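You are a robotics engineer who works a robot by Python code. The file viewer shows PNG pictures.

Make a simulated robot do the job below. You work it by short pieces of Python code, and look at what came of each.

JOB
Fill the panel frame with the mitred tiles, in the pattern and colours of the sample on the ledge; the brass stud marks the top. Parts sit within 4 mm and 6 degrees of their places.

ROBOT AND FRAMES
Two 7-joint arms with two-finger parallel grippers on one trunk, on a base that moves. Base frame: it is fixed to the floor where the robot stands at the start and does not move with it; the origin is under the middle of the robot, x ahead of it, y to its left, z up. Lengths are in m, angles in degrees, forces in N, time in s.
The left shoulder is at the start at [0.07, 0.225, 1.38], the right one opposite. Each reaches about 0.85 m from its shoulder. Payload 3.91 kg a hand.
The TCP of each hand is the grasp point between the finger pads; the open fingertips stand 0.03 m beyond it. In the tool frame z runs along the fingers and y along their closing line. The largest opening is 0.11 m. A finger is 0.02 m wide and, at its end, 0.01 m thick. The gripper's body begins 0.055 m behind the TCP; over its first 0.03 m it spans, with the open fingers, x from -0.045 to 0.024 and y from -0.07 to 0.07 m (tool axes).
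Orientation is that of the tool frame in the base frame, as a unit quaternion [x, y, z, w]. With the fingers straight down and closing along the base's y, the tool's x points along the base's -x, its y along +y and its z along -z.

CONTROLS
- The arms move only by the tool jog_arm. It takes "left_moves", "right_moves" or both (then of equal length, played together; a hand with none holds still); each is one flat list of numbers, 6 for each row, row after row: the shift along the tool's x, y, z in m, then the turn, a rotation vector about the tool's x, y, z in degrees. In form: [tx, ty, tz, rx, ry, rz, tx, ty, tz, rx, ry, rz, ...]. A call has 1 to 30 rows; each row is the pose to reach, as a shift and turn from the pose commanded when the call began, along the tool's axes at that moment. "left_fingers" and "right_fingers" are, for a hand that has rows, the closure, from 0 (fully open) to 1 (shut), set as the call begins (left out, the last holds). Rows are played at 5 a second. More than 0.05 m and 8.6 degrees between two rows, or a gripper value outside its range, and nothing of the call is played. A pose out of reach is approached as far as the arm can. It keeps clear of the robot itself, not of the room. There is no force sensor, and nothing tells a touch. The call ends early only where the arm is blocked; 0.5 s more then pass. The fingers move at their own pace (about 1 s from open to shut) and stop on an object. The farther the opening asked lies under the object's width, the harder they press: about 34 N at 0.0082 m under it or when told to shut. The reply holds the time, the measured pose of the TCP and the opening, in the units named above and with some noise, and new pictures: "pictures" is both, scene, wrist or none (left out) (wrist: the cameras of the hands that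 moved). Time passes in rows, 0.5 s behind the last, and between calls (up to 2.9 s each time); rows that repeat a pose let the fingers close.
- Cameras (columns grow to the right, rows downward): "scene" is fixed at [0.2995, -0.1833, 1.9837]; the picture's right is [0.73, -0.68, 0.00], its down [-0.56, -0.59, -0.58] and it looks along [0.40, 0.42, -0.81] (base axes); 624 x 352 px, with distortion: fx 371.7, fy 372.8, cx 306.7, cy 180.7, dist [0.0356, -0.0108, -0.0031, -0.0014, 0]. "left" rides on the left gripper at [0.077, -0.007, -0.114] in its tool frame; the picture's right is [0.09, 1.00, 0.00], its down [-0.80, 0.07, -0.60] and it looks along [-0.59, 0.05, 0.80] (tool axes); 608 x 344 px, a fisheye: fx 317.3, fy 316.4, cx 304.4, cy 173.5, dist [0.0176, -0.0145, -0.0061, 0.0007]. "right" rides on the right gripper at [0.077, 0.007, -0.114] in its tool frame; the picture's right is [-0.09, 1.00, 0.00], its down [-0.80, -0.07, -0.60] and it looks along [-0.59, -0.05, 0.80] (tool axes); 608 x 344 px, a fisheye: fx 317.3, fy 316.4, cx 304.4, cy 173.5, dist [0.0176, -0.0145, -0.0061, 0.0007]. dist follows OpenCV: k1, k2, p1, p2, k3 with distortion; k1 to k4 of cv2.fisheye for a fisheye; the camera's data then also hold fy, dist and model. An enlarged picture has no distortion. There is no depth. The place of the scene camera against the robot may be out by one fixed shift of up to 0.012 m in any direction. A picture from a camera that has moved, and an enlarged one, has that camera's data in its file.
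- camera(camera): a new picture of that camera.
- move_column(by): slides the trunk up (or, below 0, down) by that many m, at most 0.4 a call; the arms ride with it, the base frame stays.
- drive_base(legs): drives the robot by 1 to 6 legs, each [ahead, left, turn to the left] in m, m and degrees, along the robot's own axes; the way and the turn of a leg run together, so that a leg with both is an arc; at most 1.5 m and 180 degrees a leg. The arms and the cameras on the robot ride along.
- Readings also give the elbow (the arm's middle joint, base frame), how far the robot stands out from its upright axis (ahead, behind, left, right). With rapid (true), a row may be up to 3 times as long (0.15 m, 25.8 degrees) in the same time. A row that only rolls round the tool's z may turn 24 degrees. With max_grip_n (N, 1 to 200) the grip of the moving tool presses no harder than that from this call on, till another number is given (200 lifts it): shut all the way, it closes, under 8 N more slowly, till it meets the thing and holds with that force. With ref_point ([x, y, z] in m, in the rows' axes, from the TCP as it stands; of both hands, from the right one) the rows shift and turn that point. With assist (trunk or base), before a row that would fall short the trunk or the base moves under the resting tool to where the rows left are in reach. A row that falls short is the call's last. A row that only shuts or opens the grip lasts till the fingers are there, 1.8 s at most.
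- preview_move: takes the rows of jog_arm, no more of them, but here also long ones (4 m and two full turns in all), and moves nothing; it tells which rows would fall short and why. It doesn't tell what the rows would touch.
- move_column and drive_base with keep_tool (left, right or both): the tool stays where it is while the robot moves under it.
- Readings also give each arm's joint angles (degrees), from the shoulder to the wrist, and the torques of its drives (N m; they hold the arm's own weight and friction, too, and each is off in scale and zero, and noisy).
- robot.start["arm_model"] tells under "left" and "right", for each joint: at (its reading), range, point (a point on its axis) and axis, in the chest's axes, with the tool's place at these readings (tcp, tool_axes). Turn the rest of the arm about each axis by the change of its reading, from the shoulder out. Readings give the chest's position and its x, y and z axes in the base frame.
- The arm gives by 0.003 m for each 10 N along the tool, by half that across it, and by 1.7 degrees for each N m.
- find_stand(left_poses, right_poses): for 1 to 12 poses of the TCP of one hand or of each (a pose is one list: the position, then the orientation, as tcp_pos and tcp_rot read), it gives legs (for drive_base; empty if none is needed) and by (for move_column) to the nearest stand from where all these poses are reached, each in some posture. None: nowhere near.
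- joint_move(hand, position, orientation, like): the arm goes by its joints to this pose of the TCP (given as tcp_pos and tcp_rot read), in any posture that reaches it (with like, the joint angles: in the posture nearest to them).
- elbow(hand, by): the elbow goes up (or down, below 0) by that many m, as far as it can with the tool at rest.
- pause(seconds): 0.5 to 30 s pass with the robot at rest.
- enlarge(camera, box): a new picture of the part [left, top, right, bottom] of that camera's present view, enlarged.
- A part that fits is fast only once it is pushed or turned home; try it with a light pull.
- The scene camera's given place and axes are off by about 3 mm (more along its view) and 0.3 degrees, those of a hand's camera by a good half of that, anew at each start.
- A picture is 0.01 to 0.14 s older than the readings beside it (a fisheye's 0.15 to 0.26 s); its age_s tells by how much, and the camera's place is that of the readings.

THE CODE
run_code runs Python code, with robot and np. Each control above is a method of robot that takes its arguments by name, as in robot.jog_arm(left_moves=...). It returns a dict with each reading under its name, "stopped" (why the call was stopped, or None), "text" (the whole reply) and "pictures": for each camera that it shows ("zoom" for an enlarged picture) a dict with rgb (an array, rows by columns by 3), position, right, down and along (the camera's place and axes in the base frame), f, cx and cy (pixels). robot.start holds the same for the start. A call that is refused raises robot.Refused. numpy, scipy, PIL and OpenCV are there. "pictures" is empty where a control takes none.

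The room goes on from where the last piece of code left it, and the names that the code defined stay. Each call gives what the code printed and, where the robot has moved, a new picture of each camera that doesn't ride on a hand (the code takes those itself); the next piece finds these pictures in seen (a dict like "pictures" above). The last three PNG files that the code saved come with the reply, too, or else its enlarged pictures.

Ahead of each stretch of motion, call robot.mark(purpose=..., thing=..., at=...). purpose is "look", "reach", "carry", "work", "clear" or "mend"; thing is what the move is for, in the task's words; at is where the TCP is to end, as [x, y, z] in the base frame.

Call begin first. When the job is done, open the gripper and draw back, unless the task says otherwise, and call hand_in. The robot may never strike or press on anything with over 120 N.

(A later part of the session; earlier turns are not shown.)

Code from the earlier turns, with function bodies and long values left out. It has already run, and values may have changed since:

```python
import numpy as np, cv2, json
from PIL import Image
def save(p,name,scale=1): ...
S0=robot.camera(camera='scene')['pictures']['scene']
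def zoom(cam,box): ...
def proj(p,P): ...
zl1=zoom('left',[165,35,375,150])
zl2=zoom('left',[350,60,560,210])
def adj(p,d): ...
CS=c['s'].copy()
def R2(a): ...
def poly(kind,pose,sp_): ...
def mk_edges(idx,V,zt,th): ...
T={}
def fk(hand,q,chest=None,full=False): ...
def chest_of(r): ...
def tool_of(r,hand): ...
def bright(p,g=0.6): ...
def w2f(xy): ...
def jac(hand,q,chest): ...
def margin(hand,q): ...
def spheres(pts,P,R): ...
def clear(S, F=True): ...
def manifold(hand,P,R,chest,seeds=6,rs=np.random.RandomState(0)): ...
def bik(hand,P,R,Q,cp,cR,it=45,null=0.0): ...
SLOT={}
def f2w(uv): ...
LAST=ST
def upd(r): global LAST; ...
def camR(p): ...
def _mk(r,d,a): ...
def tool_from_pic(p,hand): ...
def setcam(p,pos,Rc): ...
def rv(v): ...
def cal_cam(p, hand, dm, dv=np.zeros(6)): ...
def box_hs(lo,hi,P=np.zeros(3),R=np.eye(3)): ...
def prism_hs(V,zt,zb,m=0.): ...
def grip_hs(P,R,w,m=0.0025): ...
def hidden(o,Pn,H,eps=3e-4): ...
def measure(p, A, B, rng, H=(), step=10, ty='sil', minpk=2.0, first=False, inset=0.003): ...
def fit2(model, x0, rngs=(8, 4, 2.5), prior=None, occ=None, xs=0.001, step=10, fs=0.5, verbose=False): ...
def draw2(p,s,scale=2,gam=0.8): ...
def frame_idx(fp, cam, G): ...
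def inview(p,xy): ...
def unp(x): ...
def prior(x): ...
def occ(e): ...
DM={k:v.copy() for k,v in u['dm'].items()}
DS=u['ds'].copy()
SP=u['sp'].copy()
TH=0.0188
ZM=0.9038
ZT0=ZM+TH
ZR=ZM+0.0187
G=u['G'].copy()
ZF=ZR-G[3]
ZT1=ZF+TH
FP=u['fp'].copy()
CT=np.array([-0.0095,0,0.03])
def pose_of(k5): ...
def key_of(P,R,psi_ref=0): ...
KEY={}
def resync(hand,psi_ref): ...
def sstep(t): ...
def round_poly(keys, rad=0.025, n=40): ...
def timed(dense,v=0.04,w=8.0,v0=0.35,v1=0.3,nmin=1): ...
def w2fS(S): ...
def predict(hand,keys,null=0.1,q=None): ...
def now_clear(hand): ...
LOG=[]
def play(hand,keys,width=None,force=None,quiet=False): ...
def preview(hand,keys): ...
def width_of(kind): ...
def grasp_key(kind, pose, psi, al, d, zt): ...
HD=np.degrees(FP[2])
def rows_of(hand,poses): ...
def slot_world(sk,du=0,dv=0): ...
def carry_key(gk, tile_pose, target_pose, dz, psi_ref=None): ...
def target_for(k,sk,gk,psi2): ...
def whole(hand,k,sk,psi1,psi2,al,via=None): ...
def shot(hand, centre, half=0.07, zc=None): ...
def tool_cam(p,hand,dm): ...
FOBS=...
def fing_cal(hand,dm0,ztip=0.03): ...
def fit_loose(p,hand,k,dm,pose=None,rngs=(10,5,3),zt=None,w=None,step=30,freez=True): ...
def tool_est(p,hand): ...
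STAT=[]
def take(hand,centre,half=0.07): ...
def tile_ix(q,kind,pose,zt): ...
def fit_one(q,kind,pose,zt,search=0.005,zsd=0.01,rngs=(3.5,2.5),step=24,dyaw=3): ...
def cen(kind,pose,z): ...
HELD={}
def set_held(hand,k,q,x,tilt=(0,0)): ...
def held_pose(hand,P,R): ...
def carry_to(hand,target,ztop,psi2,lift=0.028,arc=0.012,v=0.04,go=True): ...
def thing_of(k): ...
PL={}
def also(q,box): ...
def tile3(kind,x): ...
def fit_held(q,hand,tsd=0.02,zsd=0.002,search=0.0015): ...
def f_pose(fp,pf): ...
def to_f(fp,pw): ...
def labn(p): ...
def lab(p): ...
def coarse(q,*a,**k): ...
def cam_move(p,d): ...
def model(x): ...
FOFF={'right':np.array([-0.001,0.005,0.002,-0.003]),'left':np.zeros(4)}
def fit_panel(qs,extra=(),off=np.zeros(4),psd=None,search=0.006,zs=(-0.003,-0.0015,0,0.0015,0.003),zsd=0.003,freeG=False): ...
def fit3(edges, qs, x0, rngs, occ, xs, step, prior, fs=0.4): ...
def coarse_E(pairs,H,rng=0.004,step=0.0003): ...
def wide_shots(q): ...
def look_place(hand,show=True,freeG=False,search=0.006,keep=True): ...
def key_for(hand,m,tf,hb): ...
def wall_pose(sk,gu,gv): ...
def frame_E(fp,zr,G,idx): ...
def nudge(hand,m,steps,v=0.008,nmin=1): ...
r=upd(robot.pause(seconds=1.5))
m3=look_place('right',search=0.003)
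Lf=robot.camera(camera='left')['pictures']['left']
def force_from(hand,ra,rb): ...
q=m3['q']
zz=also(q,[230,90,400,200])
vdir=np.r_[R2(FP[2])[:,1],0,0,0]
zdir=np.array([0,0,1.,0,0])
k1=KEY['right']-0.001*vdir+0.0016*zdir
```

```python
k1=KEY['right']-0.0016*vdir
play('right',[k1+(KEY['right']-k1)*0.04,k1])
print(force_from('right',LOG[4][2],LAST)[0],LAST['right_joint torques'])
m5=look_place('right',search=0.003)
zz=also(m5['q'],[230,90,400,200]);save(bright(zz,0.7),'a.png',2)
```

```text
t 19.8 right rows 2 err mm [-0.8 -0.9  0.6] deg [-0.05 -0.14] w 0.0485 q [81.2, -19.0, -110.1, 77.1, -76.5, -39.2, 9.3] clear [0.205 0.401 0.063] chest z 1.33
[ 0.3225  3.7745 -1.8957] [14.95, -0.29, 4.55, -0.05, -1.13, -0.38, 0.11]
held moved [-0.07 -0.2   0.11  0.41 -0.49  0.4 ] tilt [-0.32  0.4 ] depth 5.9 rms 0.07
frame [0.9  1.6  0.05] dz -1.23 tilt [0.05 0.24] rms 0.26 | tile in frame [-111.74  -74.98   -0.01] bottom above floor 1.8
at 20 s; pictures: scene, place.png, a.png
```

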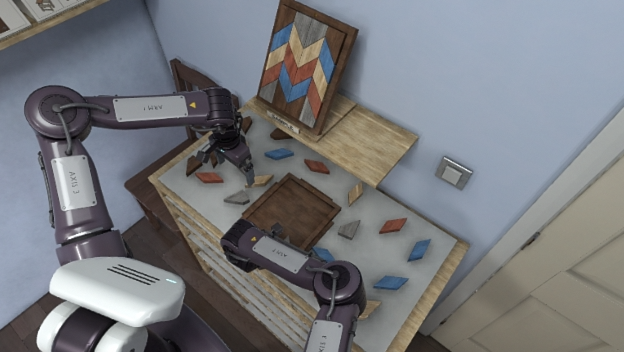

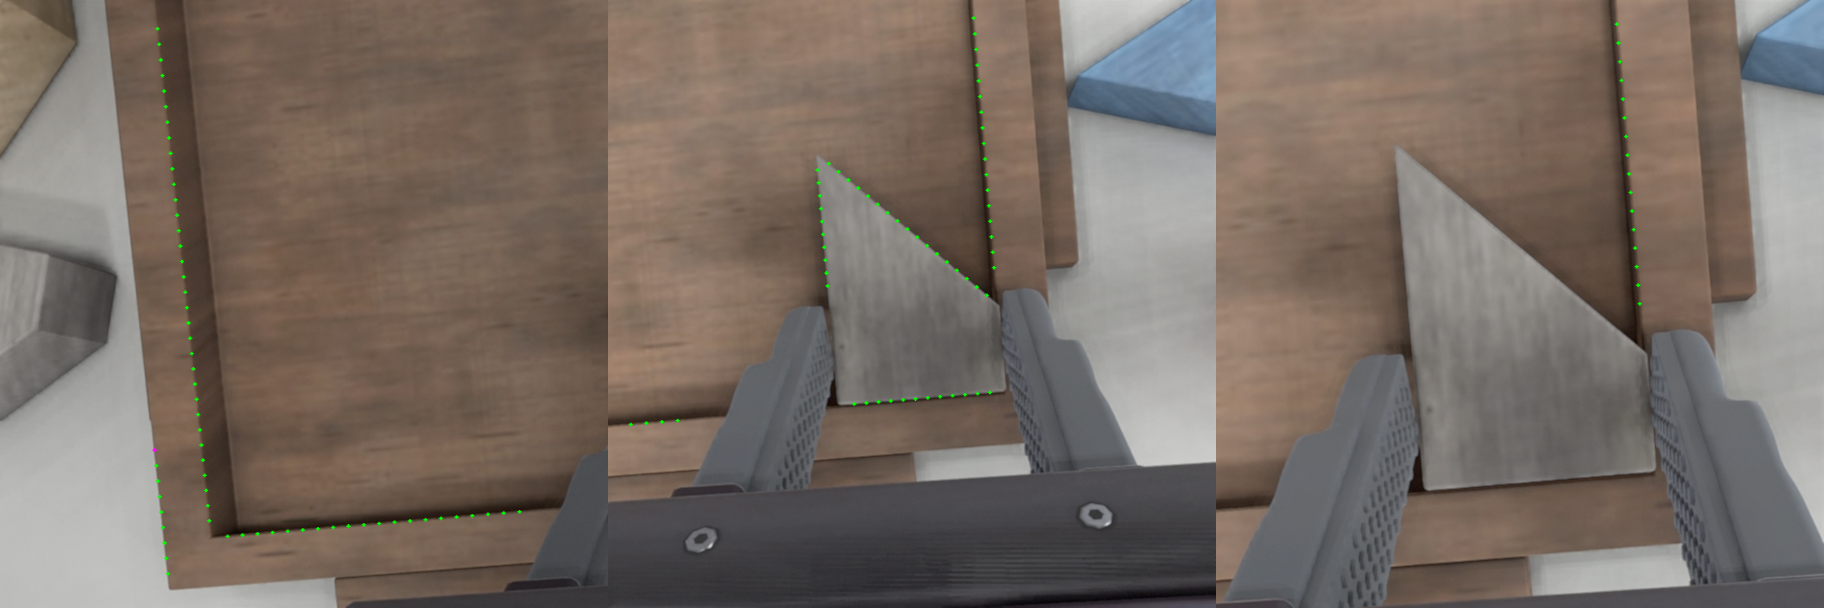

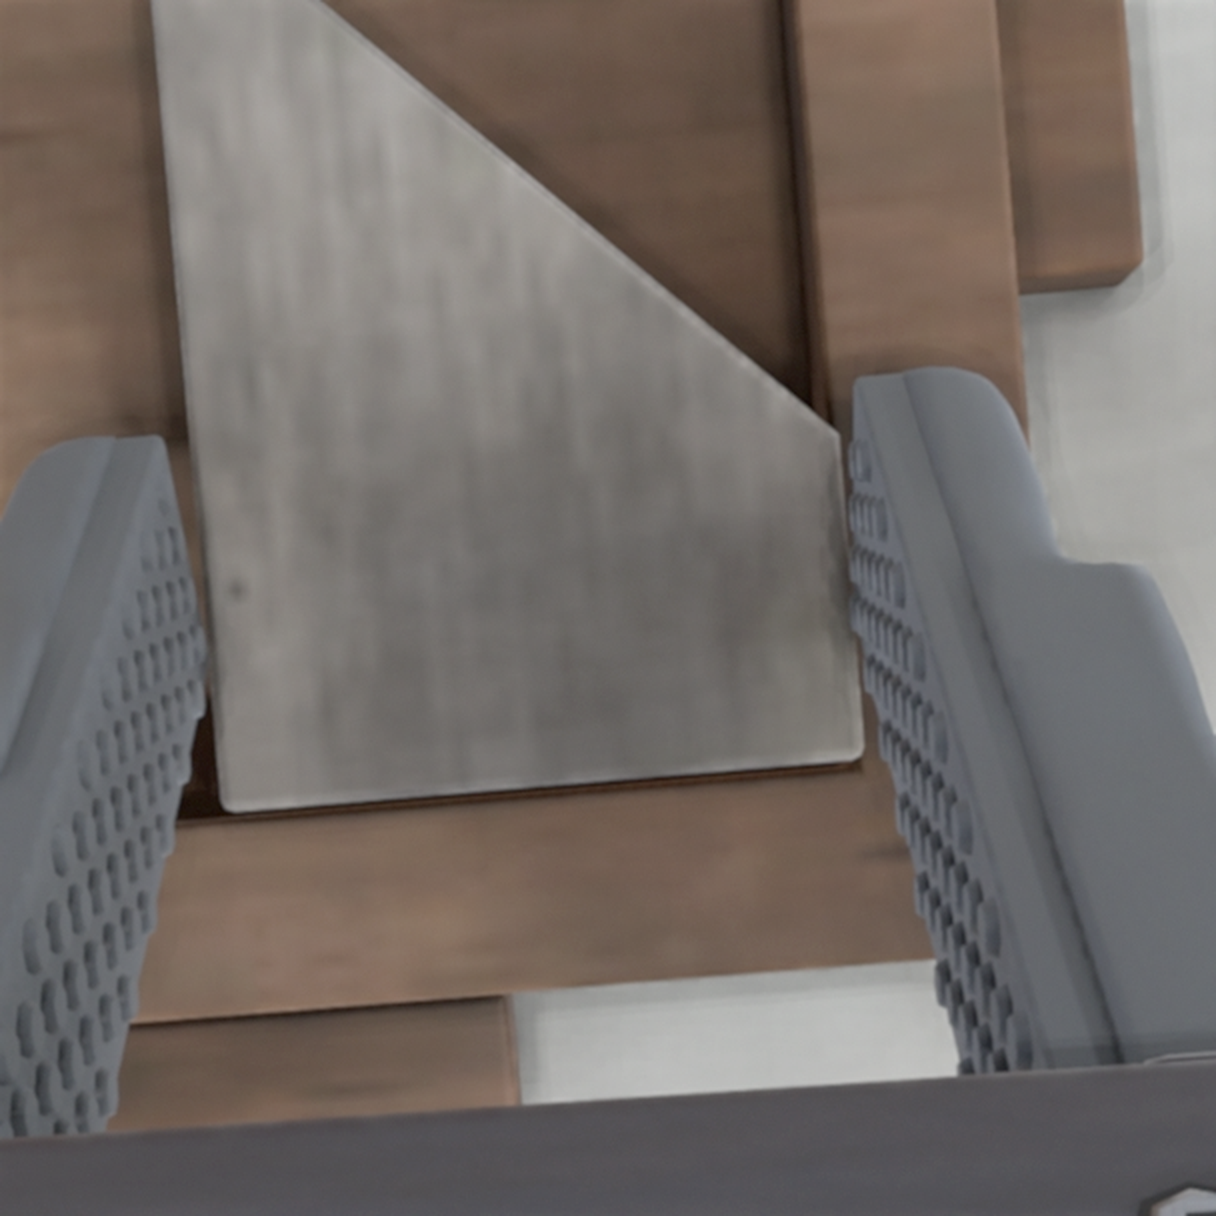

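```python
def release(hand,sk,m):
    k_=HELD[hand]['k'];robot.mark(purpose='clear',thing=thing_of(k_),at=[float(a) for a in pose_of(KEY[hand]+0.03*zdir)[0]])
    play(hand,[KEY[hand]],width=width_of(T[k_]['kind'])+0.008)
    p_=m['rel'].copy()
    if T[k_]['kind'] in '/\\': p_[2]=(p_[2]+np.pi/2)%np.pi-np.pi/2
    PL[sk]=dict(k=k_,kind=T[k_]['kind'],pose=p_,sd=0.0005);T[k_]['placed']=sk;del HELD[hand]
LOFF={'left':np.zeros(3),'right':np.zeros(3)}
def reach(hand,k,psi,al,lift=0.03,ztr=None,via=None,go=True,hover=0.028,w=8.0):
    k0=KEY[hand];gk=grasp_key(T[k]['kind'],T[k]['pose'],psi+HD,al,0.0065,ZT0);hv=gk+hover*zdir
    a=k0.copy();a[2]=max(k0[2]+lift,0.975) if ztr is None else ztr
    b=hv.copy();b[2]=max(hv[2]+0.02,min(a[2],0.975));b[[0,1,3,4]]-=(hv-k0)[[0,1,3,4]]*0.05
    pts_=[k0]+([a] if lift else [])+([] if via is None else list(via))+[b,hv]
    keys=timed(round_poly(pts_,rad=0.025),w=w,v1=0.15)
    pr=predict(hand,keys);pv=preview(hand,keys);print('reach',k,len(keys),'rows; worst',pr[:,1:5].min(0).round(3),pv,'end q',pr[-1,5:].round())
    if not go: return keys
    if pv!='every row is in reach' or pr[:,2].min()<0.012: raise RuntimeError('not safe')
    robot.mark(purpose='reach',thing=thing_of(k),at=[float(c_) for c_ in pose_of(gk)[0]])
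    play(hand,keys,width=width_of(T[k]['kind'])+0.018);NEXT[hand]=k
NEXT={}
for al in(20,30,38): print(al,*whole('right','cream2',(4,3),-10,45,al),sep='\n')
release('right',(4,5),m5)
reach('right','cream2',-10,30)
for al in(0,10,20): print(al,*whole('left','red4',(4,4),131,45,al),sep='\n')
```

```text
20
every row is in reach
[[   1.     24.68    0.2     0.33    0.06   94.98   31.05 -122.32  109.17  -58.69  -25.21   -4.71]
 [   1.     12.35    0.09    0.26    0.07   87.66  -10.65 -115.31   58.19  -49.42    1.55  -61.63]]
[7.682 0.06  0.257 0.063]
30
every row is in reach
[[   1.     21.8     0.21    0.36    0.06   94.24   29.24 -125.2   113.11  -57.89  -38.89    0.43]
 [   1.     21.09    0.1     0.28    0.07   85.2    -1.91 -112.76   70.1   -40.4   -11.12  -63.46]]
[7.289 0.076 0.277 0.056]
38
every row is in reach
[[   1.     18.39    0.23    0.39    0.05   93.56   25.73 -128.61  114.74  -58.47  -49.44    6.6 ]
 [   1.     26.28    0.11    0.29    0.06   83.49    3.28 -113.98   77.07  -30.45  -18.7   -66.31]]
[6.895 0.091 0.294 0.049]
t 20.9 right rows 1 err mm [ 0.  -1.1  1.3] deg [ 0.06 -0.14] w 0.0569 q [81.2, -18.9, -110.1, 77.1, -76.5, -39.1, 9.2] clear [0.204 0.4   0.063] chest z 1.33
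reach cream2 11 rows; worst [3.007 0.169 0.363 0.082] every row is in reach end q [  99.   29. -125.  116.  -61.  -35.    4.]
t 23.6 right rows 11 err mm [-2.1 -2.9  0.1] deg [0.07 0.02] w 0.0517 q [97.2, 30.9, -122.4, 117.4, -63.5, -37.3, 3.9] clear [0.204 0.365 0.084] chest z 1.3303
0
left hand would fall short: row 14, 25, 26, 27, 28 (row 14: joint 1 at its end (1 is at the shoulder); short by 0.004 m and 0.0 degrees; another posture of the arm reaches the last pose; with assist the robot looks for a place from which the rows are in reach)
[[  0.     0.     0.11   0.3    0.07 -66.   134.08   7.92  65.56 -28.31  36.43  72.03]
 [  0.     0.     0.07   0.27   0.08 -66.   147.    43.59  93.54 -49.11  13.01  23.27]]
[0.    0.074 0.268 0.066]
10
left hand would fall short: row 14, 24, 25, 26, 27, 28 (row 14: joint 1, 2 at its end (1 is at the shoulder); short by 0.021 m and 0.0 degrees; another posture of the arm reaches the last pose; with assist the robot looks for a place from which the rows are in reach)
[[  0.     0.     0.07   0.27   0.07 -66.   142.06   5.86  63.53 -34.2   37.21  74.67]
 [  0.     0.     0.09   0.29   0.08 -66.   147.    46.54  98.1  -55.17   0.84  28.26]]
[0.    0.071 0.27  0.066]
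20
left hand would fall short: row 12, 13, 14, 15, 22, 23, 24, 25, 26, 27, 28 (row 12: joint 1, 2 at its end (1 is at the shoulder); short by 0.007 m and 1.0 degrees; another posture of the arm reaches the last pose; with assist the robot looks for a place from which the rows are in reach)
[[  0.     0.     0.05   0.25   0.06 -66.   147.     3.53  60.2  -40.07  39.51  76.17]
 [  0.     0.     0.1    0.31   0.07 -66.   147.    48.75 101.57 -61.95 -10.33  34.9 ]]
[0.    0.051 0.252 0.063]
at 24 s; pictures: scene
```

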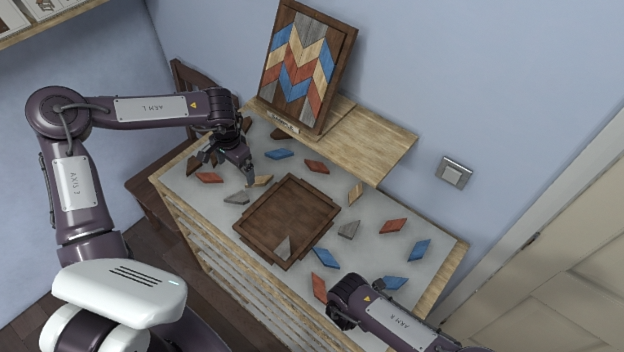

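```python
c45=cen('Q',f_pose(FP,PL[(4,5)]['pose']),ZT1)
qL=take('left',c45+[0.01,0,0],0.07);qLw=wide_shots(qL)
qR=take('right',c45,0.07);qRw=also(qR,[0,0,170,250])
uv=proj(adj(adj(S0,CS),DS),c45)[0];qS=adj(adj(zoom('scene',[int(uv[0]-52),int(uv[1]-35),int(uv[0]+52),int(uv[1]+23)]),CS),DS)
qS2=adj(adj(zoom('scene',[228,168,345,272]),CS),DS)
Image.fromarray(np.vstack([np.hstack([bright(p_,0.7)['rgb'] for p_ in(qL,qLw[0],qLw[1])]),np.hstack([bright(qR,0.7)['rgb'],bright(qRw,0.7)['rgb'],cv2.resize(bright(qS,0.7)['rgb'][:,137:487],(608,608))])])).save('a.png')
```

```text
at 24 s; pictures: a.png
```

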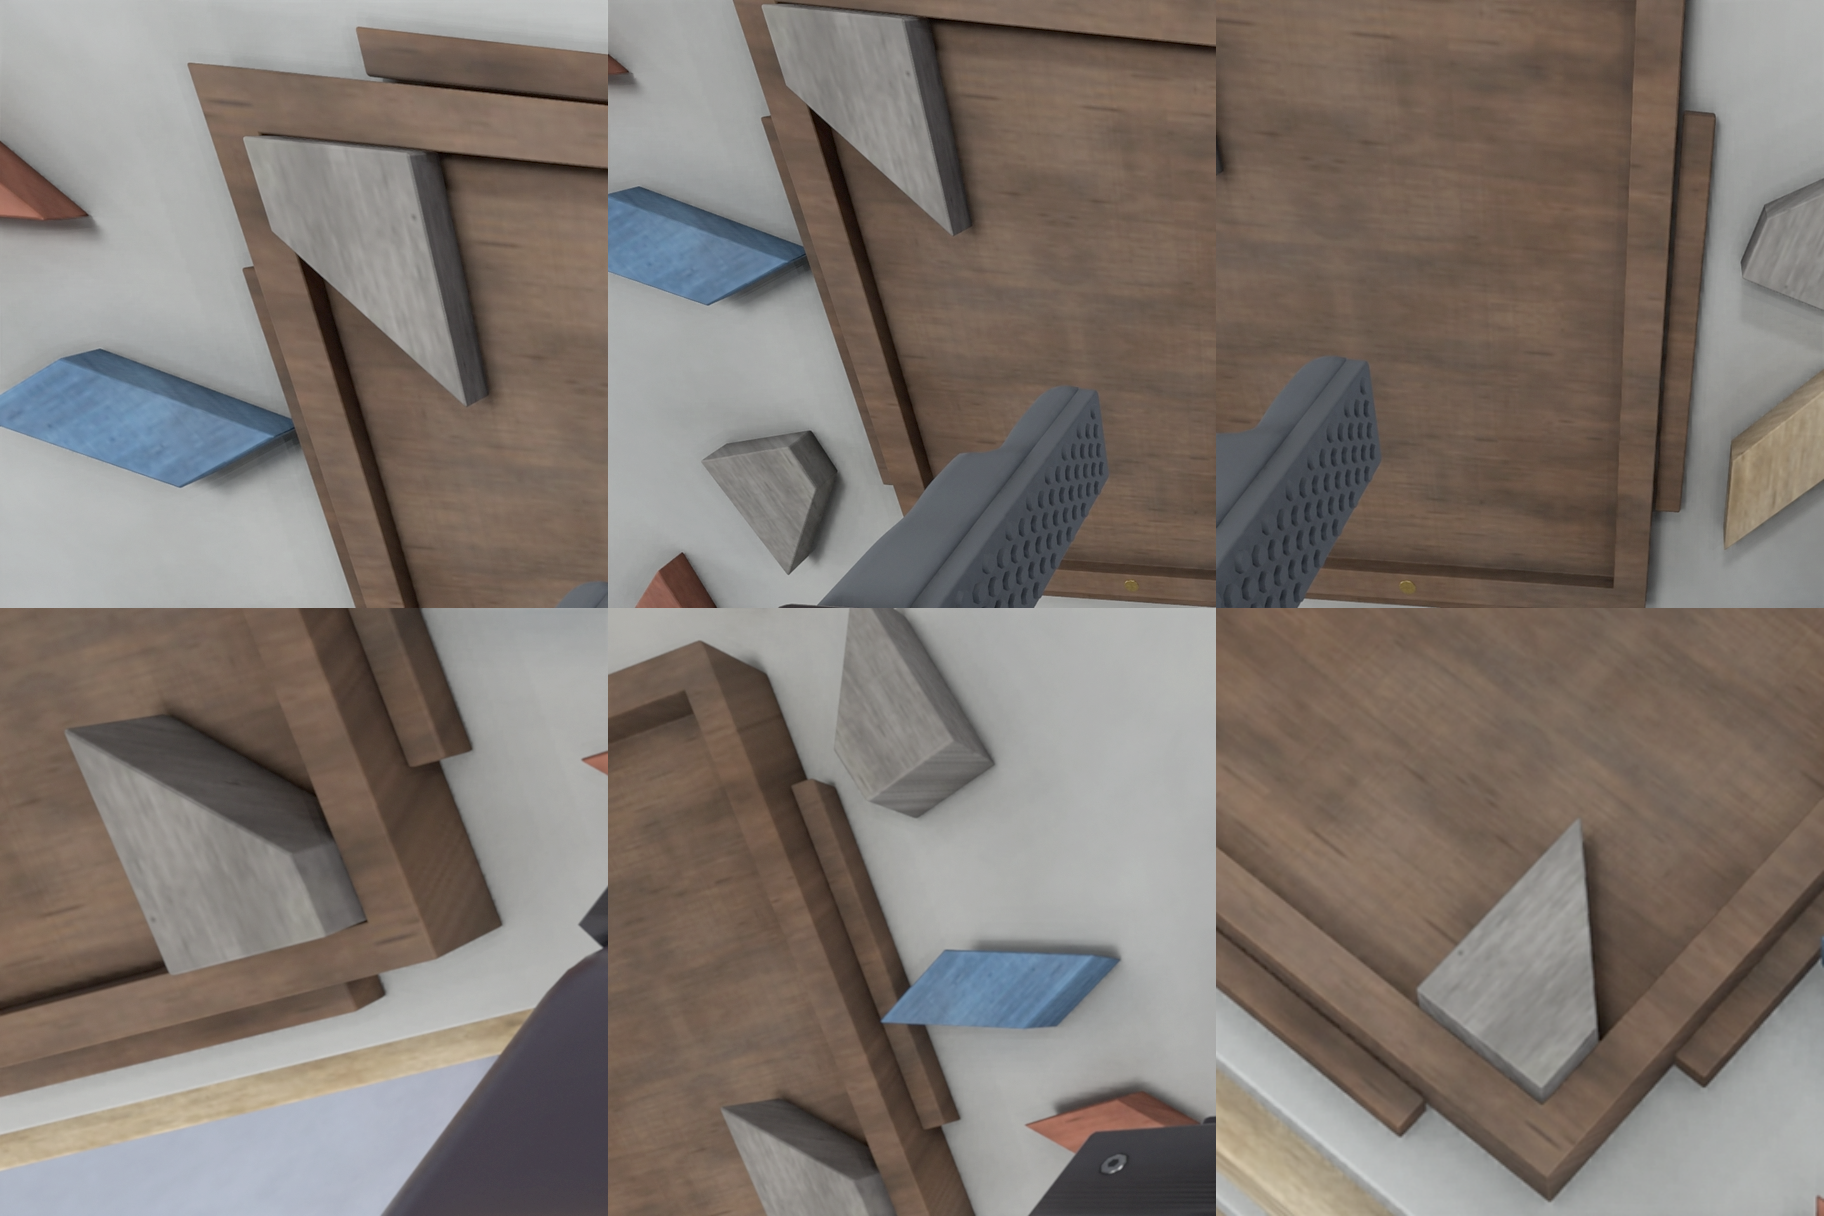

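```python
groups=[[qL]+qLw,[qR,qRw],[qS,qS2],m5['qs']]
pf0=PL[(4,5)]['pose'].copy();Hs=[];ixs=[];fis=[];sh0=[]
for gq in groups:
    q_=gq[0];Hs.append(grip_hs(*q_['tool'],q_['w'],0.002) if 'tool' in q_ else [])
    ixs.append(tile_ix(q_,'Q',f_pose(FP,pf0),ZT1));fis.append(frame_idx(FP,q_['position'],G))
def geo(x,gi):
    sp_=np.array([x[28],SP[1],x[28],x[29]]);Gx=np.array([G[0],x[31],x[32],x[33]])
    return frame_E(FP,ZR,Gx,fis[gi])+[(*e,'tile') for e in mk_edges(ixs[gi],poly('Q',f_pose(FP,x[24:27]),sp_),ZR+x[27],x[30])]
x0=np.r_[np.zeros(24),pf0,0.0105,SP[0],SP[3],TH,G[1:]]
Ht=[prism_hs(poly('Q',f_pose(FP,pf0),SP),ZR+0.0105,ZF,0.001)]
def rim_hs():
    R=np.eye(3);R[:2,:2]=R2(FP[2]);o=np.r_[FP[:2],0];a,b=G[0]/2,G[1]/2
    return [box_hs([-a-G[2],-b-G[2],ZM],[-a+0.001,b+G[2],ZR+0.001],o,R),box_hs([-a-G[2],-b-G[2],ZM],[a+G[2],-b+0.001,ZR+0.001],o,R)]
for gi,gq in enumerate(groups):
    best=(-1,)
    for dz in(-0.004,-0.002,0,0.002,0.004):
        E=[(p_,e[0]+[0,0,dz],e[1]+[0,0,dz],e[2],'F0i0' if e[3]=='tile' else e[3]) for p_ in gq for e in geo(x0,gi)]
        d_,sc=coarse_E(E,lambda id_:Hs[gi],0.007,0.0005)
        if sc>best[0]: best=(sc,d_,dz)
    x0[6*gi:6*gi+3]=-np.r_[best[1],best[2]];print(best)
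vid={id(p_['rgb']):gi for gi,gq in enumerate(groups) for p_ in gq}
def model(x):
    E=[]
    for gi,gq in enumerate(groups):
        ge=geo(x,gi)
        for p_ in gq:
            c_=cam_move(p_,x[6*gi:6*gi+6]);E+=[(c_,*e) for e in ge]
    return E
def occ(e):
    H=Hs[vid[id(e[0]['rgb'])]]
    return H+(Ht if e[4]!='tile' else (rim_hs() if e[3]=='bot' else []))
for gq in groups:
    for p_ in gq: lab(p_)
x,s=fit2(model,x0,rngs=(7,4,2.5,2),occ=occ,step=20,prior=lambda x:0.4*(x[:24]/np.tile([.006]*3+[.004]*3,4)))
print((x[:24].reshape(4,6)*[1000,1000,1000,57.3,57.3,57.3]).round(2));print('pose',x[24:27]*[1000,1000,57.3],'top above rim, w, s, th, W, rim, depth',x[27:]*1000,np.sqrt(np.mean(np.concatenate(s.parts)**2)))
cov=np.linalg.inv(s.jac.T@s.jac)*0.16;print(np.sqrt(np.diag(cov))[24:]*1000)
Image.fromarray(np.vstack([np.hstack([draw2(p_,s,1) for p_ in(qL,qLw[0],qLw[1])]),np.hstack([draw2(qR,s,1),draw2(qRw,s,1),cv2.resize(draw2(qS,s,2)[:,274:974],(608,608))])])).save('a.png')
```

```text
(np.float64(3.5349218738871864), array([-0.0015, -0.    ]), 0.002)
(np.float64(2.6791058895740227), array([0.002, 0.001]), -0.002)
(np.float64(3.353000114184106), array([-0.0005, -0.002 ]), 0.002)
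(np.float64(3.5498218562198467), array([0.001 , 0.0015]), -0.002)
[[ 1.25  0.13 -0.66  0.07 -0.   -0.12]
 [-3.01 -0.51  3.37 -0.3  -0.07 -0.13]
 [-3.81  3.43 -1.77 -0.03 -0.13 -0.22]
 [-1.48 -1.56  1.41 -0.03 -0.21 -0.02]]
pose [-111.53    -75.0759    0.0456] top above rim, w, s, th, W, rim, depth [  9.5603  49.0213  24.3339  20.3054 199.4985  15.7069   9.3089] 0.41504505528084296
[0.0484 0.0819 0.734  0.0642 0.0954 0.0706 0.167  0.1597 0.0434 0.0665]
at 24 s; pictures: a.png
```

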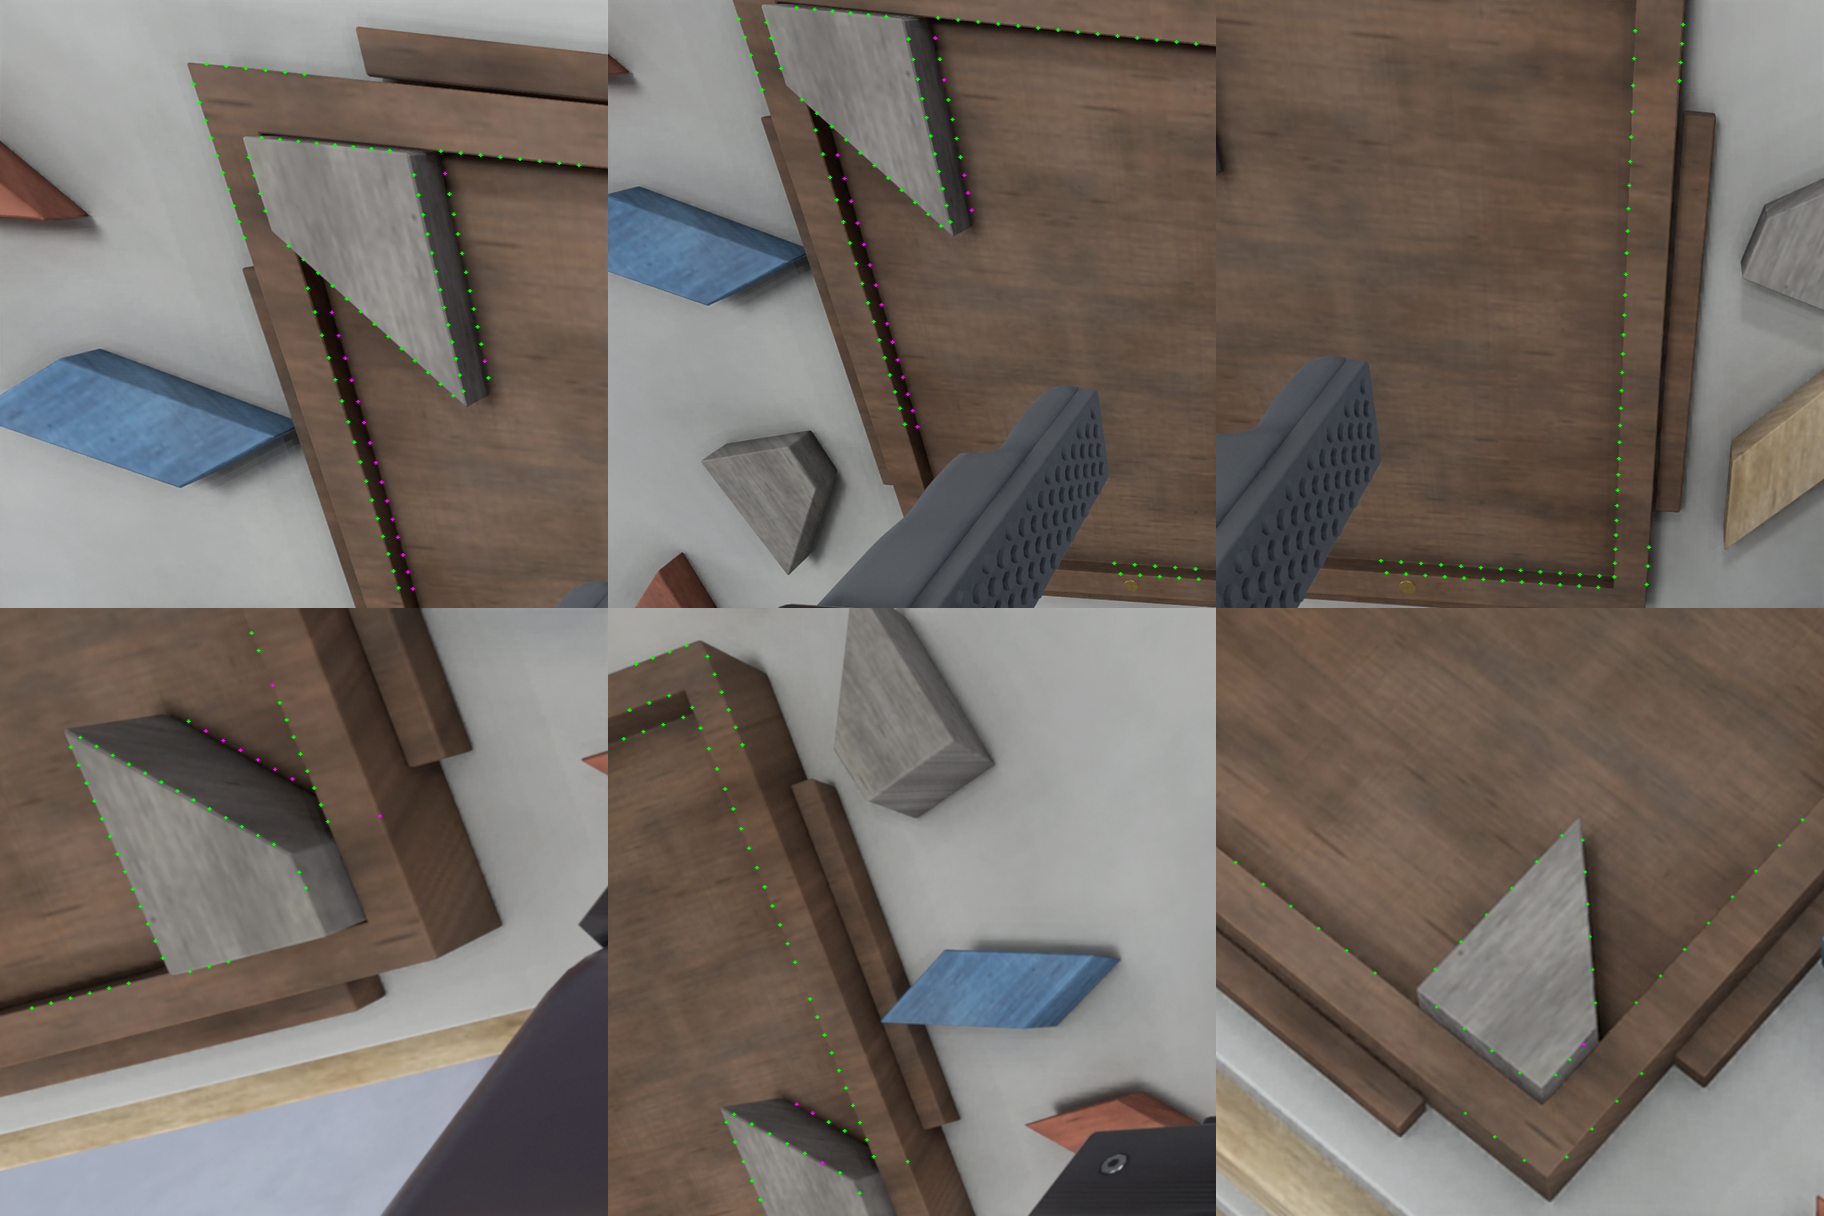

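```python
SP=np.array([0.04902,0.04872,0.04902,0.02433]);G=np.array([0.2488,0.1995,0.0157,0.0092]);TH=0.0187
ZR=0.9222;ZF=ZR-G[3];ZT1=ZR+0.00955;ZT0=0.9222;ZM=ZT0-TH;PU=0.0497;ZF=ZT1-TH
for (ci,ri),s_ in SLOT.items():
    s_['pose'][1]=(2.5-ci)*PU;e_=G[0]/2-0.0007-SP[3]/2;s_['pose'][0]=[e_,PU,0,-PU,-e_][ri-1]
PL[(4,5)]['pose']=x[24:27].copy();PL[(4,5)]['sd']=0.0002
FOFF['left']=np.array([-0.0012,0,0.002,0.0007])
FOBS['left']=[(zl1,0.1097,-1,1,(227,697)),(zl1,0.1097,-1,-1,(250,875)),(zl2,0.1097,1,1,(260,605)),(zl2,0.1097,1,-1,(217,735))]
print(fing_cal('left',DM['left'],0.029)[0]*1000,DM['left']*1000)
gk=grasp_key('\\',T['red4']['pose'],131+HD,10,0.0065,ZT0);jk=gk+0.085*zdir;P,R=pose_of(jk);ch=chest_of(LAST)
q1,ok,pts,mg=bik('left',P[None],R[None],np.array([[85,55,-115,58,-62,13,43.]]),*ch,null=0.2);print(q1,ok,mg)
q0=np.array(LAST['left_joint angles'])
for t in np.linspace(0,1,9):
    P_,R_,pts,_=fk('left',q0+t*(q1[0]-q0),ch,True);print(w2f(P_).round(3),round(P_[2],3),np.round(clear(w2fS(spheres(pts,P_,R_))),3),w2f(pts[3]).round(2))
for al in(0,10,20):
    gk_=grasp_key('\\',T['red4']['pose'],131+HD,al,0.0065,ZT0);tp=target_for('red4',(4,4),gk_,45+HD);pk=carry_key(gk_,T['red4']['pose'],tp,0.01,45+HD)
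    pr=predict('left',np.vstack([np.linspace(jk,gk_,5),np.linspace(gk_+0.04*zdir,pk+0.03*zdir,12),pk]),q=q1[0]);print(al,pr[:,:5].min(0).round(3),pr[4,5:].round(),pr[-1,5:].round())
```

```text
[-1.266   1.4368  0.084   3.0136  1.7837 -1.0371  9.4839  0.5232] [-1.0819 -0.0977 -1.3391  3.105   1.9261 -0.6365]
[[ 103.9766   53.7399 -128.4231   56.0774  -78.7876   14.4706   42.4139]] [ True] [5.2124]
[-0.072  0.124] 1.156 [0.114 0.327 0.276] [-0.35  0.2 ]
[-0.098  0.255] 1.175 [0.166 0.371 0.294] [-0.41  0.24]
[-0.148  0.337] 1.147 [0.223 0.424 0.263] [-0.46  0.27]
[-0.185  0.363] 1.083 [0.271 0.462 0.196] [-0.48  0.29]
[-0.194  0.345] 1.012 [0.289 0.462 0.121] [-0.47  0.3 ]
[-0.177  0.306] 0.96 [0.243 0.425 0.066] [-0.44  0.29]
[-0.143  0.277] 0.941 [0.177 0.37  0.048] [-0.39  0.28]
[-0.1    0.278] 0.961 [0.111 0.314 0.074] [-0.33  0.26]
[-0.052  0.317] 1.032 [0.083 0.27  0.151] [-0.29  0.23]
0 [1.    5.219 0.083 0.268 0.066] [  91.   58. -122.   55.  -64.   18.   42.] [  96.   29. -120.   89.  -63.    6.   15.]
10 [1.    5.219 0.061 0.27  0.066] [  90.   50. -126.   50.  -69.   15.   44.] [  98.   25. -123.   93.  -64.   -4.   22.]
20 [1.    4.786 0.027 0.24  0.062] [  88.   41. -130.   41.  -75.   15.   44.] [  99.   20. -126.   96.  -67.  -12.   31.]
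at 24 s; pictures: none, as the robot has not moved
```

```python
for psi,al in((131,5),(-48,15)):
  gk=grasp_key('\\',T['red4']['pose'],psi+HD,al,0.0065,ZT0);tp=target_for('red4',(4,4),gk,45+HD);pk=carry_key(gk,T['red4']['pose'],tp,0.01,45+HD)
  for dz in(0.07,0.12):
    jk=gk+dz*zdir;P,R=pose_of(jk);sols=manifold('left',P,R,ch,seeds=10);print(psi,al,dz,round(P[2],3))
    for q_,pts in sols[::2]:
        path=[fk('left',q0+t*(q_-q0),ch,True) for t in np.linspace(0,1,11)]
        pr=predict('left',np.vstack([np.linspace(jk,gk,5),np.linspace(gk+0.04*zdir,pk+0.03*zdir,10),pk]),q=q_)
        print('  ',q_.round(),'mg %.0f'%margin('left',q_),'low %.3f'%min(p_[0][2] for p_ in path),'clr %.3f'%min(clear(w2fS(spheres(p_[2],p_[0],p_[1])))[0] for p_ in path),pr[:,:3].min(0).round(3),pr[-1,5:].round())
```

```text
131 5 0.07 1.016
   [-64. 130.  22.  65. -57.  31.  56.] mg 2 low 1.016 clr 0.082 [0.    0.    0.085] [-66. 147.  45.  96. -52.   7.  26.]
   [-60. 135.  10.  68. -46.  36.  64.] mg 6 low 1.016 clr 0.084 [0.    0.    0.085] [-66. 147.  45.  96. -52.   7.  26.]
   [-58. 140.  -0.  71. -34.  40.  73.] mg 7 low 1.016 clr 0.085 [0.    0.    0.085] [-66. 147.  45.  96. -52.   7.  26.]
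   [-57. 145.  -9.  73. -20.  43.  83.] mg 2 low 1.016 clr 0.086 [0.    0.    0.085] [-66. 147.  45.  96. -52.   7.  26.]
   [114.  18. 141.  71.  32.  41. 121.] mg 6 low 0.960 clr 0.091 [0.   0.   0.09] [118. -23. 147. 102.  33.  13.  78.]
   [109.  15. 133.  68.  45.  37. 130.] mg 14 low 0.971 clr 0.088 [0.   0.   0.09] [118. -23. 147. 102.  33.  13.  78.]
   [103.  12. 124.  65.  57.  31. 140.] mg 23 low 0.983 clr 0.085 [0.   0.   0.09] [118. -23. 147. 102.  33.  13.  78.]
   [ 97.  10. 114.  61.  68.  23. 148.] mg 16 low 0.995 clr 0.082 [0.   0.   0.09] [118. -23. 147. 102.  33.  13.  78.]
   [ 91.   9. 103.  57.  77.  13. 154.] mg 7 low 1.008 clr 0.079 [0.   0.   0.09] [118. -23. 147. 102.  33.  13.  78.]
   [  31.   32.    6.   67.   49. -114. -119.] mg 1 low 1.016 clr 0.095 [1.    1.183 0.09 ] [  14.    4.  -17.   98.   10. -107. -128.]
   [  29.   29.   13.   70.   35. -112. -108.] mg 3 low 1.016 clr 0.097 [1.    2.066 0.09 ] [  13.    3.  -15.   98.    5. -107. -125.]
   [  29.   26.   19.   73.   20. -111.  -97.] mg 4 low 1.016 clr 0.100 [1.    2.321 0.09 ] [  13.    1.  -13.   98.   -2. -107. -120.]
   [  29.   24.   25.   74.    4. -111.  -86.] mg 4 low 1.016 clr 0.102 [1.    2.211 0.09 ] [  12.   -1.   -9.   98.  -11. -107. -115.]
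   [  30.   22.   30.   73.  -11. -111.  -75.] mg 4 low 1.016 clr 0.102 [1.    1.641 0.09 ] [  12.   -3.   -6.   97.  -19. -108. -110.]
   [  33.   20.   36.   72.  -27. -112.  -63.] mg 3 low 1.016 clr 0.102 [1.    0.742 0.09 ] [  13.   -5.   -4.   97.  -26. -108. -105.]
   [  36.   19.   40.   69.  -42. -113.  -52.] mg 2 low 1.016 clr 0.102 [1.   0.   0.09] [  13.   -6.   -2.   96.  -30. -109. -103.]
131 5 0.12 1.066
   [-57. 129.  25.  65. -66.  31.  50.] mg 9 low 1.066 clr 0.088 [0.    0.    0.085] [-66. 147.  45.  96. -52.   7.  26.]
   [-53. 134.  12.  69. -56.  37.  58.] mg 13 low 1.066 clr 0.092 [0.    0.    0.085] [-66. 147.  45.  96. -52.   7.  26.]
   [-51. 139.   2.  72. -44.  42.  66.] mg 8 low 1.066 clr 0.094 [0.    0.    0.085] [-66. 147.  45.  96. -52.   7.  26.]
   [-50. 144.  -8.  74. -31.  45.  76.] mg 3 low 1.066 clr 0.095 [0.    0.    0.085] [-66. 147.  45.  96. -52.   7.  26.]
   [-60. 127.  31.  64. -70.  27.  47.] mg 6 low 1.066 clr 0.085 [0.    0.    0.085] [-66. 147.  45.  96. -52.   7.  26.]
   [ 108.   58. -124.   58.  -82.   14.   39.] mg 2 low 0.983 clr 0.108 [1.    2.235 0.081] [  97.   28. -121.   91.  -63.    1.   18.]
   [ 115.   56. -139.   61.  -76.   22.   43.] mg 8 low 0.964 clr 0.108 [1.    6.601 0.081] [  97.   27. -121.   91.  -63.    1.   19.]
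-48 15 0.07 1.017
   [ -51.  121.    8.   71.  -33.   40. -119.] mg 15 low 1.017 clr 0.068 [0.   0.   0.09] [-66. 147.  48. 100. -58.  -5.  31.]
   [ -50.  126.   -2.   73.  -20.   43. -109.] mg 16 low 1.017 clr 0.071 [0.   0.   0.09] [-66. 147.  48. 100. -58.  -5.  31.]
   [-50. 131. -11.  74.  -6.  44. -99.] mg 16 low 1.017 clr 0.073 [0.   0.   0.09] [-66. 147.  48. 100. -58.  -5.  31.]
   [-52. 136. -19.  74.   8.  44. -89.] mg 11 low 1.017 clr 0.077 [0.   0.   0.09] [-66. 147.  48. 100. -58.  -5.  31.]
   [-55. 141. -26.  73.  23.  42. -79.] mg 6 low 1.017 clr 0.081 [0.   0.   0.09] [-66. 147.  48. 100. -58.  -5.  31.]
   [-60. 145. -32.  71.  37.  39. -69.] mg 2 low 1.012 clr 0.081 [0.   0.   0.09] [-66. 147.  48. 100. -58.  -5.  31.]
   [ -56.  116.   20.   69.  -44.   37. -127.] mg 10 low 1.017 clr 0.064 [0.   0.   0.09] [-66. 147.  48. 100. -58.  -5.  31.]
   [ -63.  113.   33.   67.  -53.   32. -134.] mg 3 low 1.017 clr 0.058 [0.   0.   0.09] [-66. 147.  48. 100. -58.  -5.  31.]
   [  83.   72.  -92.   59.  -74.   15. -150.] mg 10 low 1.007 clr 0.106 [1.    2.484 0.09 ] [  87.   28. -108.   93.  -76.  -18.   20.]
   [  93.   72. -107.   61.  -70.   20. -146.] mg 14 low 0.999 clr 0.106 [1.    4.202 0.09 ] [  88.   28. -110.   93.  -75.  -16.   21.]
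   [ 103.   71. -122.   63.  -65.   25. -143.] mg 19 low 0.988 clr 0.106 [1.    5.292 0.09 ] [  89.   27. -111.   93.  -74.  -16.   21.]
   [ 112.   69. -137.   65.  -58.   30. -138.] mg 10 low 0.973 clr 0.106 [1.    5.849 0.09 ] [  90.   27. -112.   93.  -73.  -15.   22.]
   [  73.   71.  -76.   57.  -78.   10. -153.] mg 6 low 1.014 clr 0.106 [1.    0.667 0.09 ] [  85.   29. -105.   92.  -78.  -19.   19.]
   [  64.   69.  -61.   55.  -82.    4. -156.] mg 2 low 1.017 clr 0.106 [0.   0.   0.09] [  84.   29. -104.   92.  -78.  -20.   19.]
-48 15 0.12 1.067
   [ -42.  121.    6.   73.  -41.   42. -122.] mg 24 low 1.067 clr 0.070 [0.   0.   0.09] [-66. 147.  48. 100. -58.  -5.  31.]
   [ -40.  126.   -4.   75.  -28.   45. -113.] mg 21 low 1.067 clr 0.071 [0.   0.   0.09] [-66. 147.  48. 100. -58.  -5.  31.]
   [ -40.  131.  -13.   77.  -14.   47. -104.] mg 16 low 1.067 clr 0.071 [0.   0.   0.09] [-66. 147.  48. 100. -58.  -5.  31.]
   [-42. 136. -20.  77.   0.  48. -93.] mg 11 low 1.067 clr 0.071 [0.   0.   0.09] [-66. 147.  48. 100. -58.  -5.  31.]
   [-45. 141. -27.  77.  15.  47. -83.] mg 6 low 1.062 clr 0.073 [0.   0.   0.09] [-66. 147.  48. 100. -58.  -5.  31.]
   [-49. 145. -33.  75.  30.  45. -73.] mg 2 low 1.054 clr 0.076 [0.   0.   0.09] [-66. 147.  48. 100. -58.  -5.  31.]
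   [ -47.  116.   18.   70.  -52.   38. -130.] mg 19 low 1.067 clr 0.067 [0.   0.   0.09] [-66. 147.  48. 100. -58.  -5.  31.]
   [ -53.  113.   31.   68.  -61.   33. -137.] mg 13 low 1.067 clr 0.063 [0.   0.   0.09] [-66. 147.  48. 100. -58.  -5.  31.]
   [ -62.  110.   46.   65.  -68.   28. -142.] mg 4 low 1.067 clr 0.056 [0.   0.   0.09] [-66. 147.  48. 100. -58.  -5.  31.]
   [103.  21. 112.  59.  83.  12. -36.] mg 1 low 1.008 clr 0.069 [0.   0.   0.09] [124. -23. 147. 114.  20.   5.  82.]
   [114.  24. 126.  65.  68.  28. -46.] mg 16 low 0.985 clr 0.075 [0.   0.   0.09] [124. -23. 147. 114.  20.   5.  82.]
   [120.  28. 134.  69.  56.  36. -54.] mg 13 low 0.970 clr 0.079 [0.   0.   0.09] [124. -23. 147. 114.  20.   5.  82.]
   [126.  31. 141.  73.  43.  41. -63.] mg 6 low 0.957 clr 0.083 [0.   0.   0.09] [124. -23. 147. 114.  20.   5.  82.]
at 24 s; pictures: none, as the robot has not moved
```

```python
def predict(hand,keys,null=0.03,q=None):
    ch=chest_of(LAST);q=np.array([LAST[hand+'_joint angles']] if q is None else [q],float);out=[]
    for k in keys:
        P,R=pose_of(k);q,ok,pts,mg=bik(hand,P[None],R[None],q,*ch,it=12,null=null)
        out.append((ok[0],mg[0],*clear(w2fS(spheres(pts[0],P,R))),*q[0]))
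    return np.array(out)
def sim_seq(hand,seq,q=None,k0=None,verbose=True):
    q=np.array(LAST[hand+'_joint angles']) if q is None else q;k0=KEY[hand] if k0 is None else k0;worst=[]
    for k,sk,p1,p2,al in seq:
        gk=grasp_key(T[k]['kind'],T[k]['pose'],p1+HD,al,0.0065,ZT0);tp=target_for(k,sk,gk,p2+HD);pk=carry_key(gk,T[k]['pose'],tp,0.012,p2+HD);up=0.045*zdir
        a=predict(hand,np.vstack([np.linspace(k0,gk+up,16)[1:],gk]),q=q);b=predict(hand,np.vstack([np.linspace(gk+up,pk+0.033*zdir,14),pk]),q=a[-1,5:])
        q=b[-1,5:];k0=pk+0.033*zdir;w_=np.minimum(a[:,:3].min(0),b[:,:3].min(0));worst.append(w_)
        if verbose: print('%-7s'%k,sk,'a%d'%al,'ok %d mg %.0f clr %.3f'%tuple(w_),a[-1,5:].round(),b[-1,5:].round())
    return np.array(worst),q,k0
for al in(30,38,45):
    sim_seq('left',[('brownH',(4,1),-1,0,al),('red4',(4,4),-48,45,25)]);print(whole('left','brownH',(4,1),-1,0,al)[0])
```

```text
brownH  (4, 1) a30 ok 0 mg 0 clr -0.005 [-66. 119.  -4.  64.  11.  23. -58.] [-66. 147.  41.  84. -33. -11. -26.]
red4    (4, 4) a25 ok 0 mg 0 clr 0.015 [ -66.  120.    5.   65.   -0.   43. -104.] [-66. 147.  50. 103. -66. -15.  39.]
left hand would fall short: row 24, 25, 26, 27, 28 (row 24: joint 1, 2 at its end (1 is at the shoulder); short by 0.017 m and 0.0 degrees; another posture of the arm reaches the last pose; with assist the robot looks for a place from which the rows are in reach)
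brownH  (4, 1) a38 ok 0 mg 0 clr 0.012 [-66. 114.  -3.  66.  17.  17. -61.] [-66. 147.  39.  88. -28. -22. -25.]
red4    (4, 4) a25 ok 0 mg 0 clr 0.028 [ -66.  121.    3.   65.    3.   43. -102.] [-66. 147.  50. 103. -66. -15.  39.]
left hand would fall short: row 24, 25, 26, 27, 28 (row 24: joint 1, 2 at its end (1 is at the shoulder); short by 0.008 m and 0.0 degrees; another posture of the arm reaches the last pose; with assist the robot looks for a place from which the rows are in reach)
brownH  (4, 1) a45 ok 0 mg 0 clr 0.025 [-66. 109.   1.  67.  23.  14. -64.] [-66. 147.  37.  92. -22. -31. -26.]
red4    (4, 4) a25 ok 0 mg 0 clr 0.039 [-66. 122.   0.  65.   6.  43. -99.] [-66. 147.  50. 103. -66. -15.  39.]
left hand would fall short: row 24, 25, 26, 27, 28 (row 24: joint 1, 2 at its end (1 is at the shoulder); short by 0.009 m and 0.0 degrees; another posture of the arm reaches the last pose; with assist the robot looks for a place from which the rows are in reach)
at 24 s; pictures: scene
```

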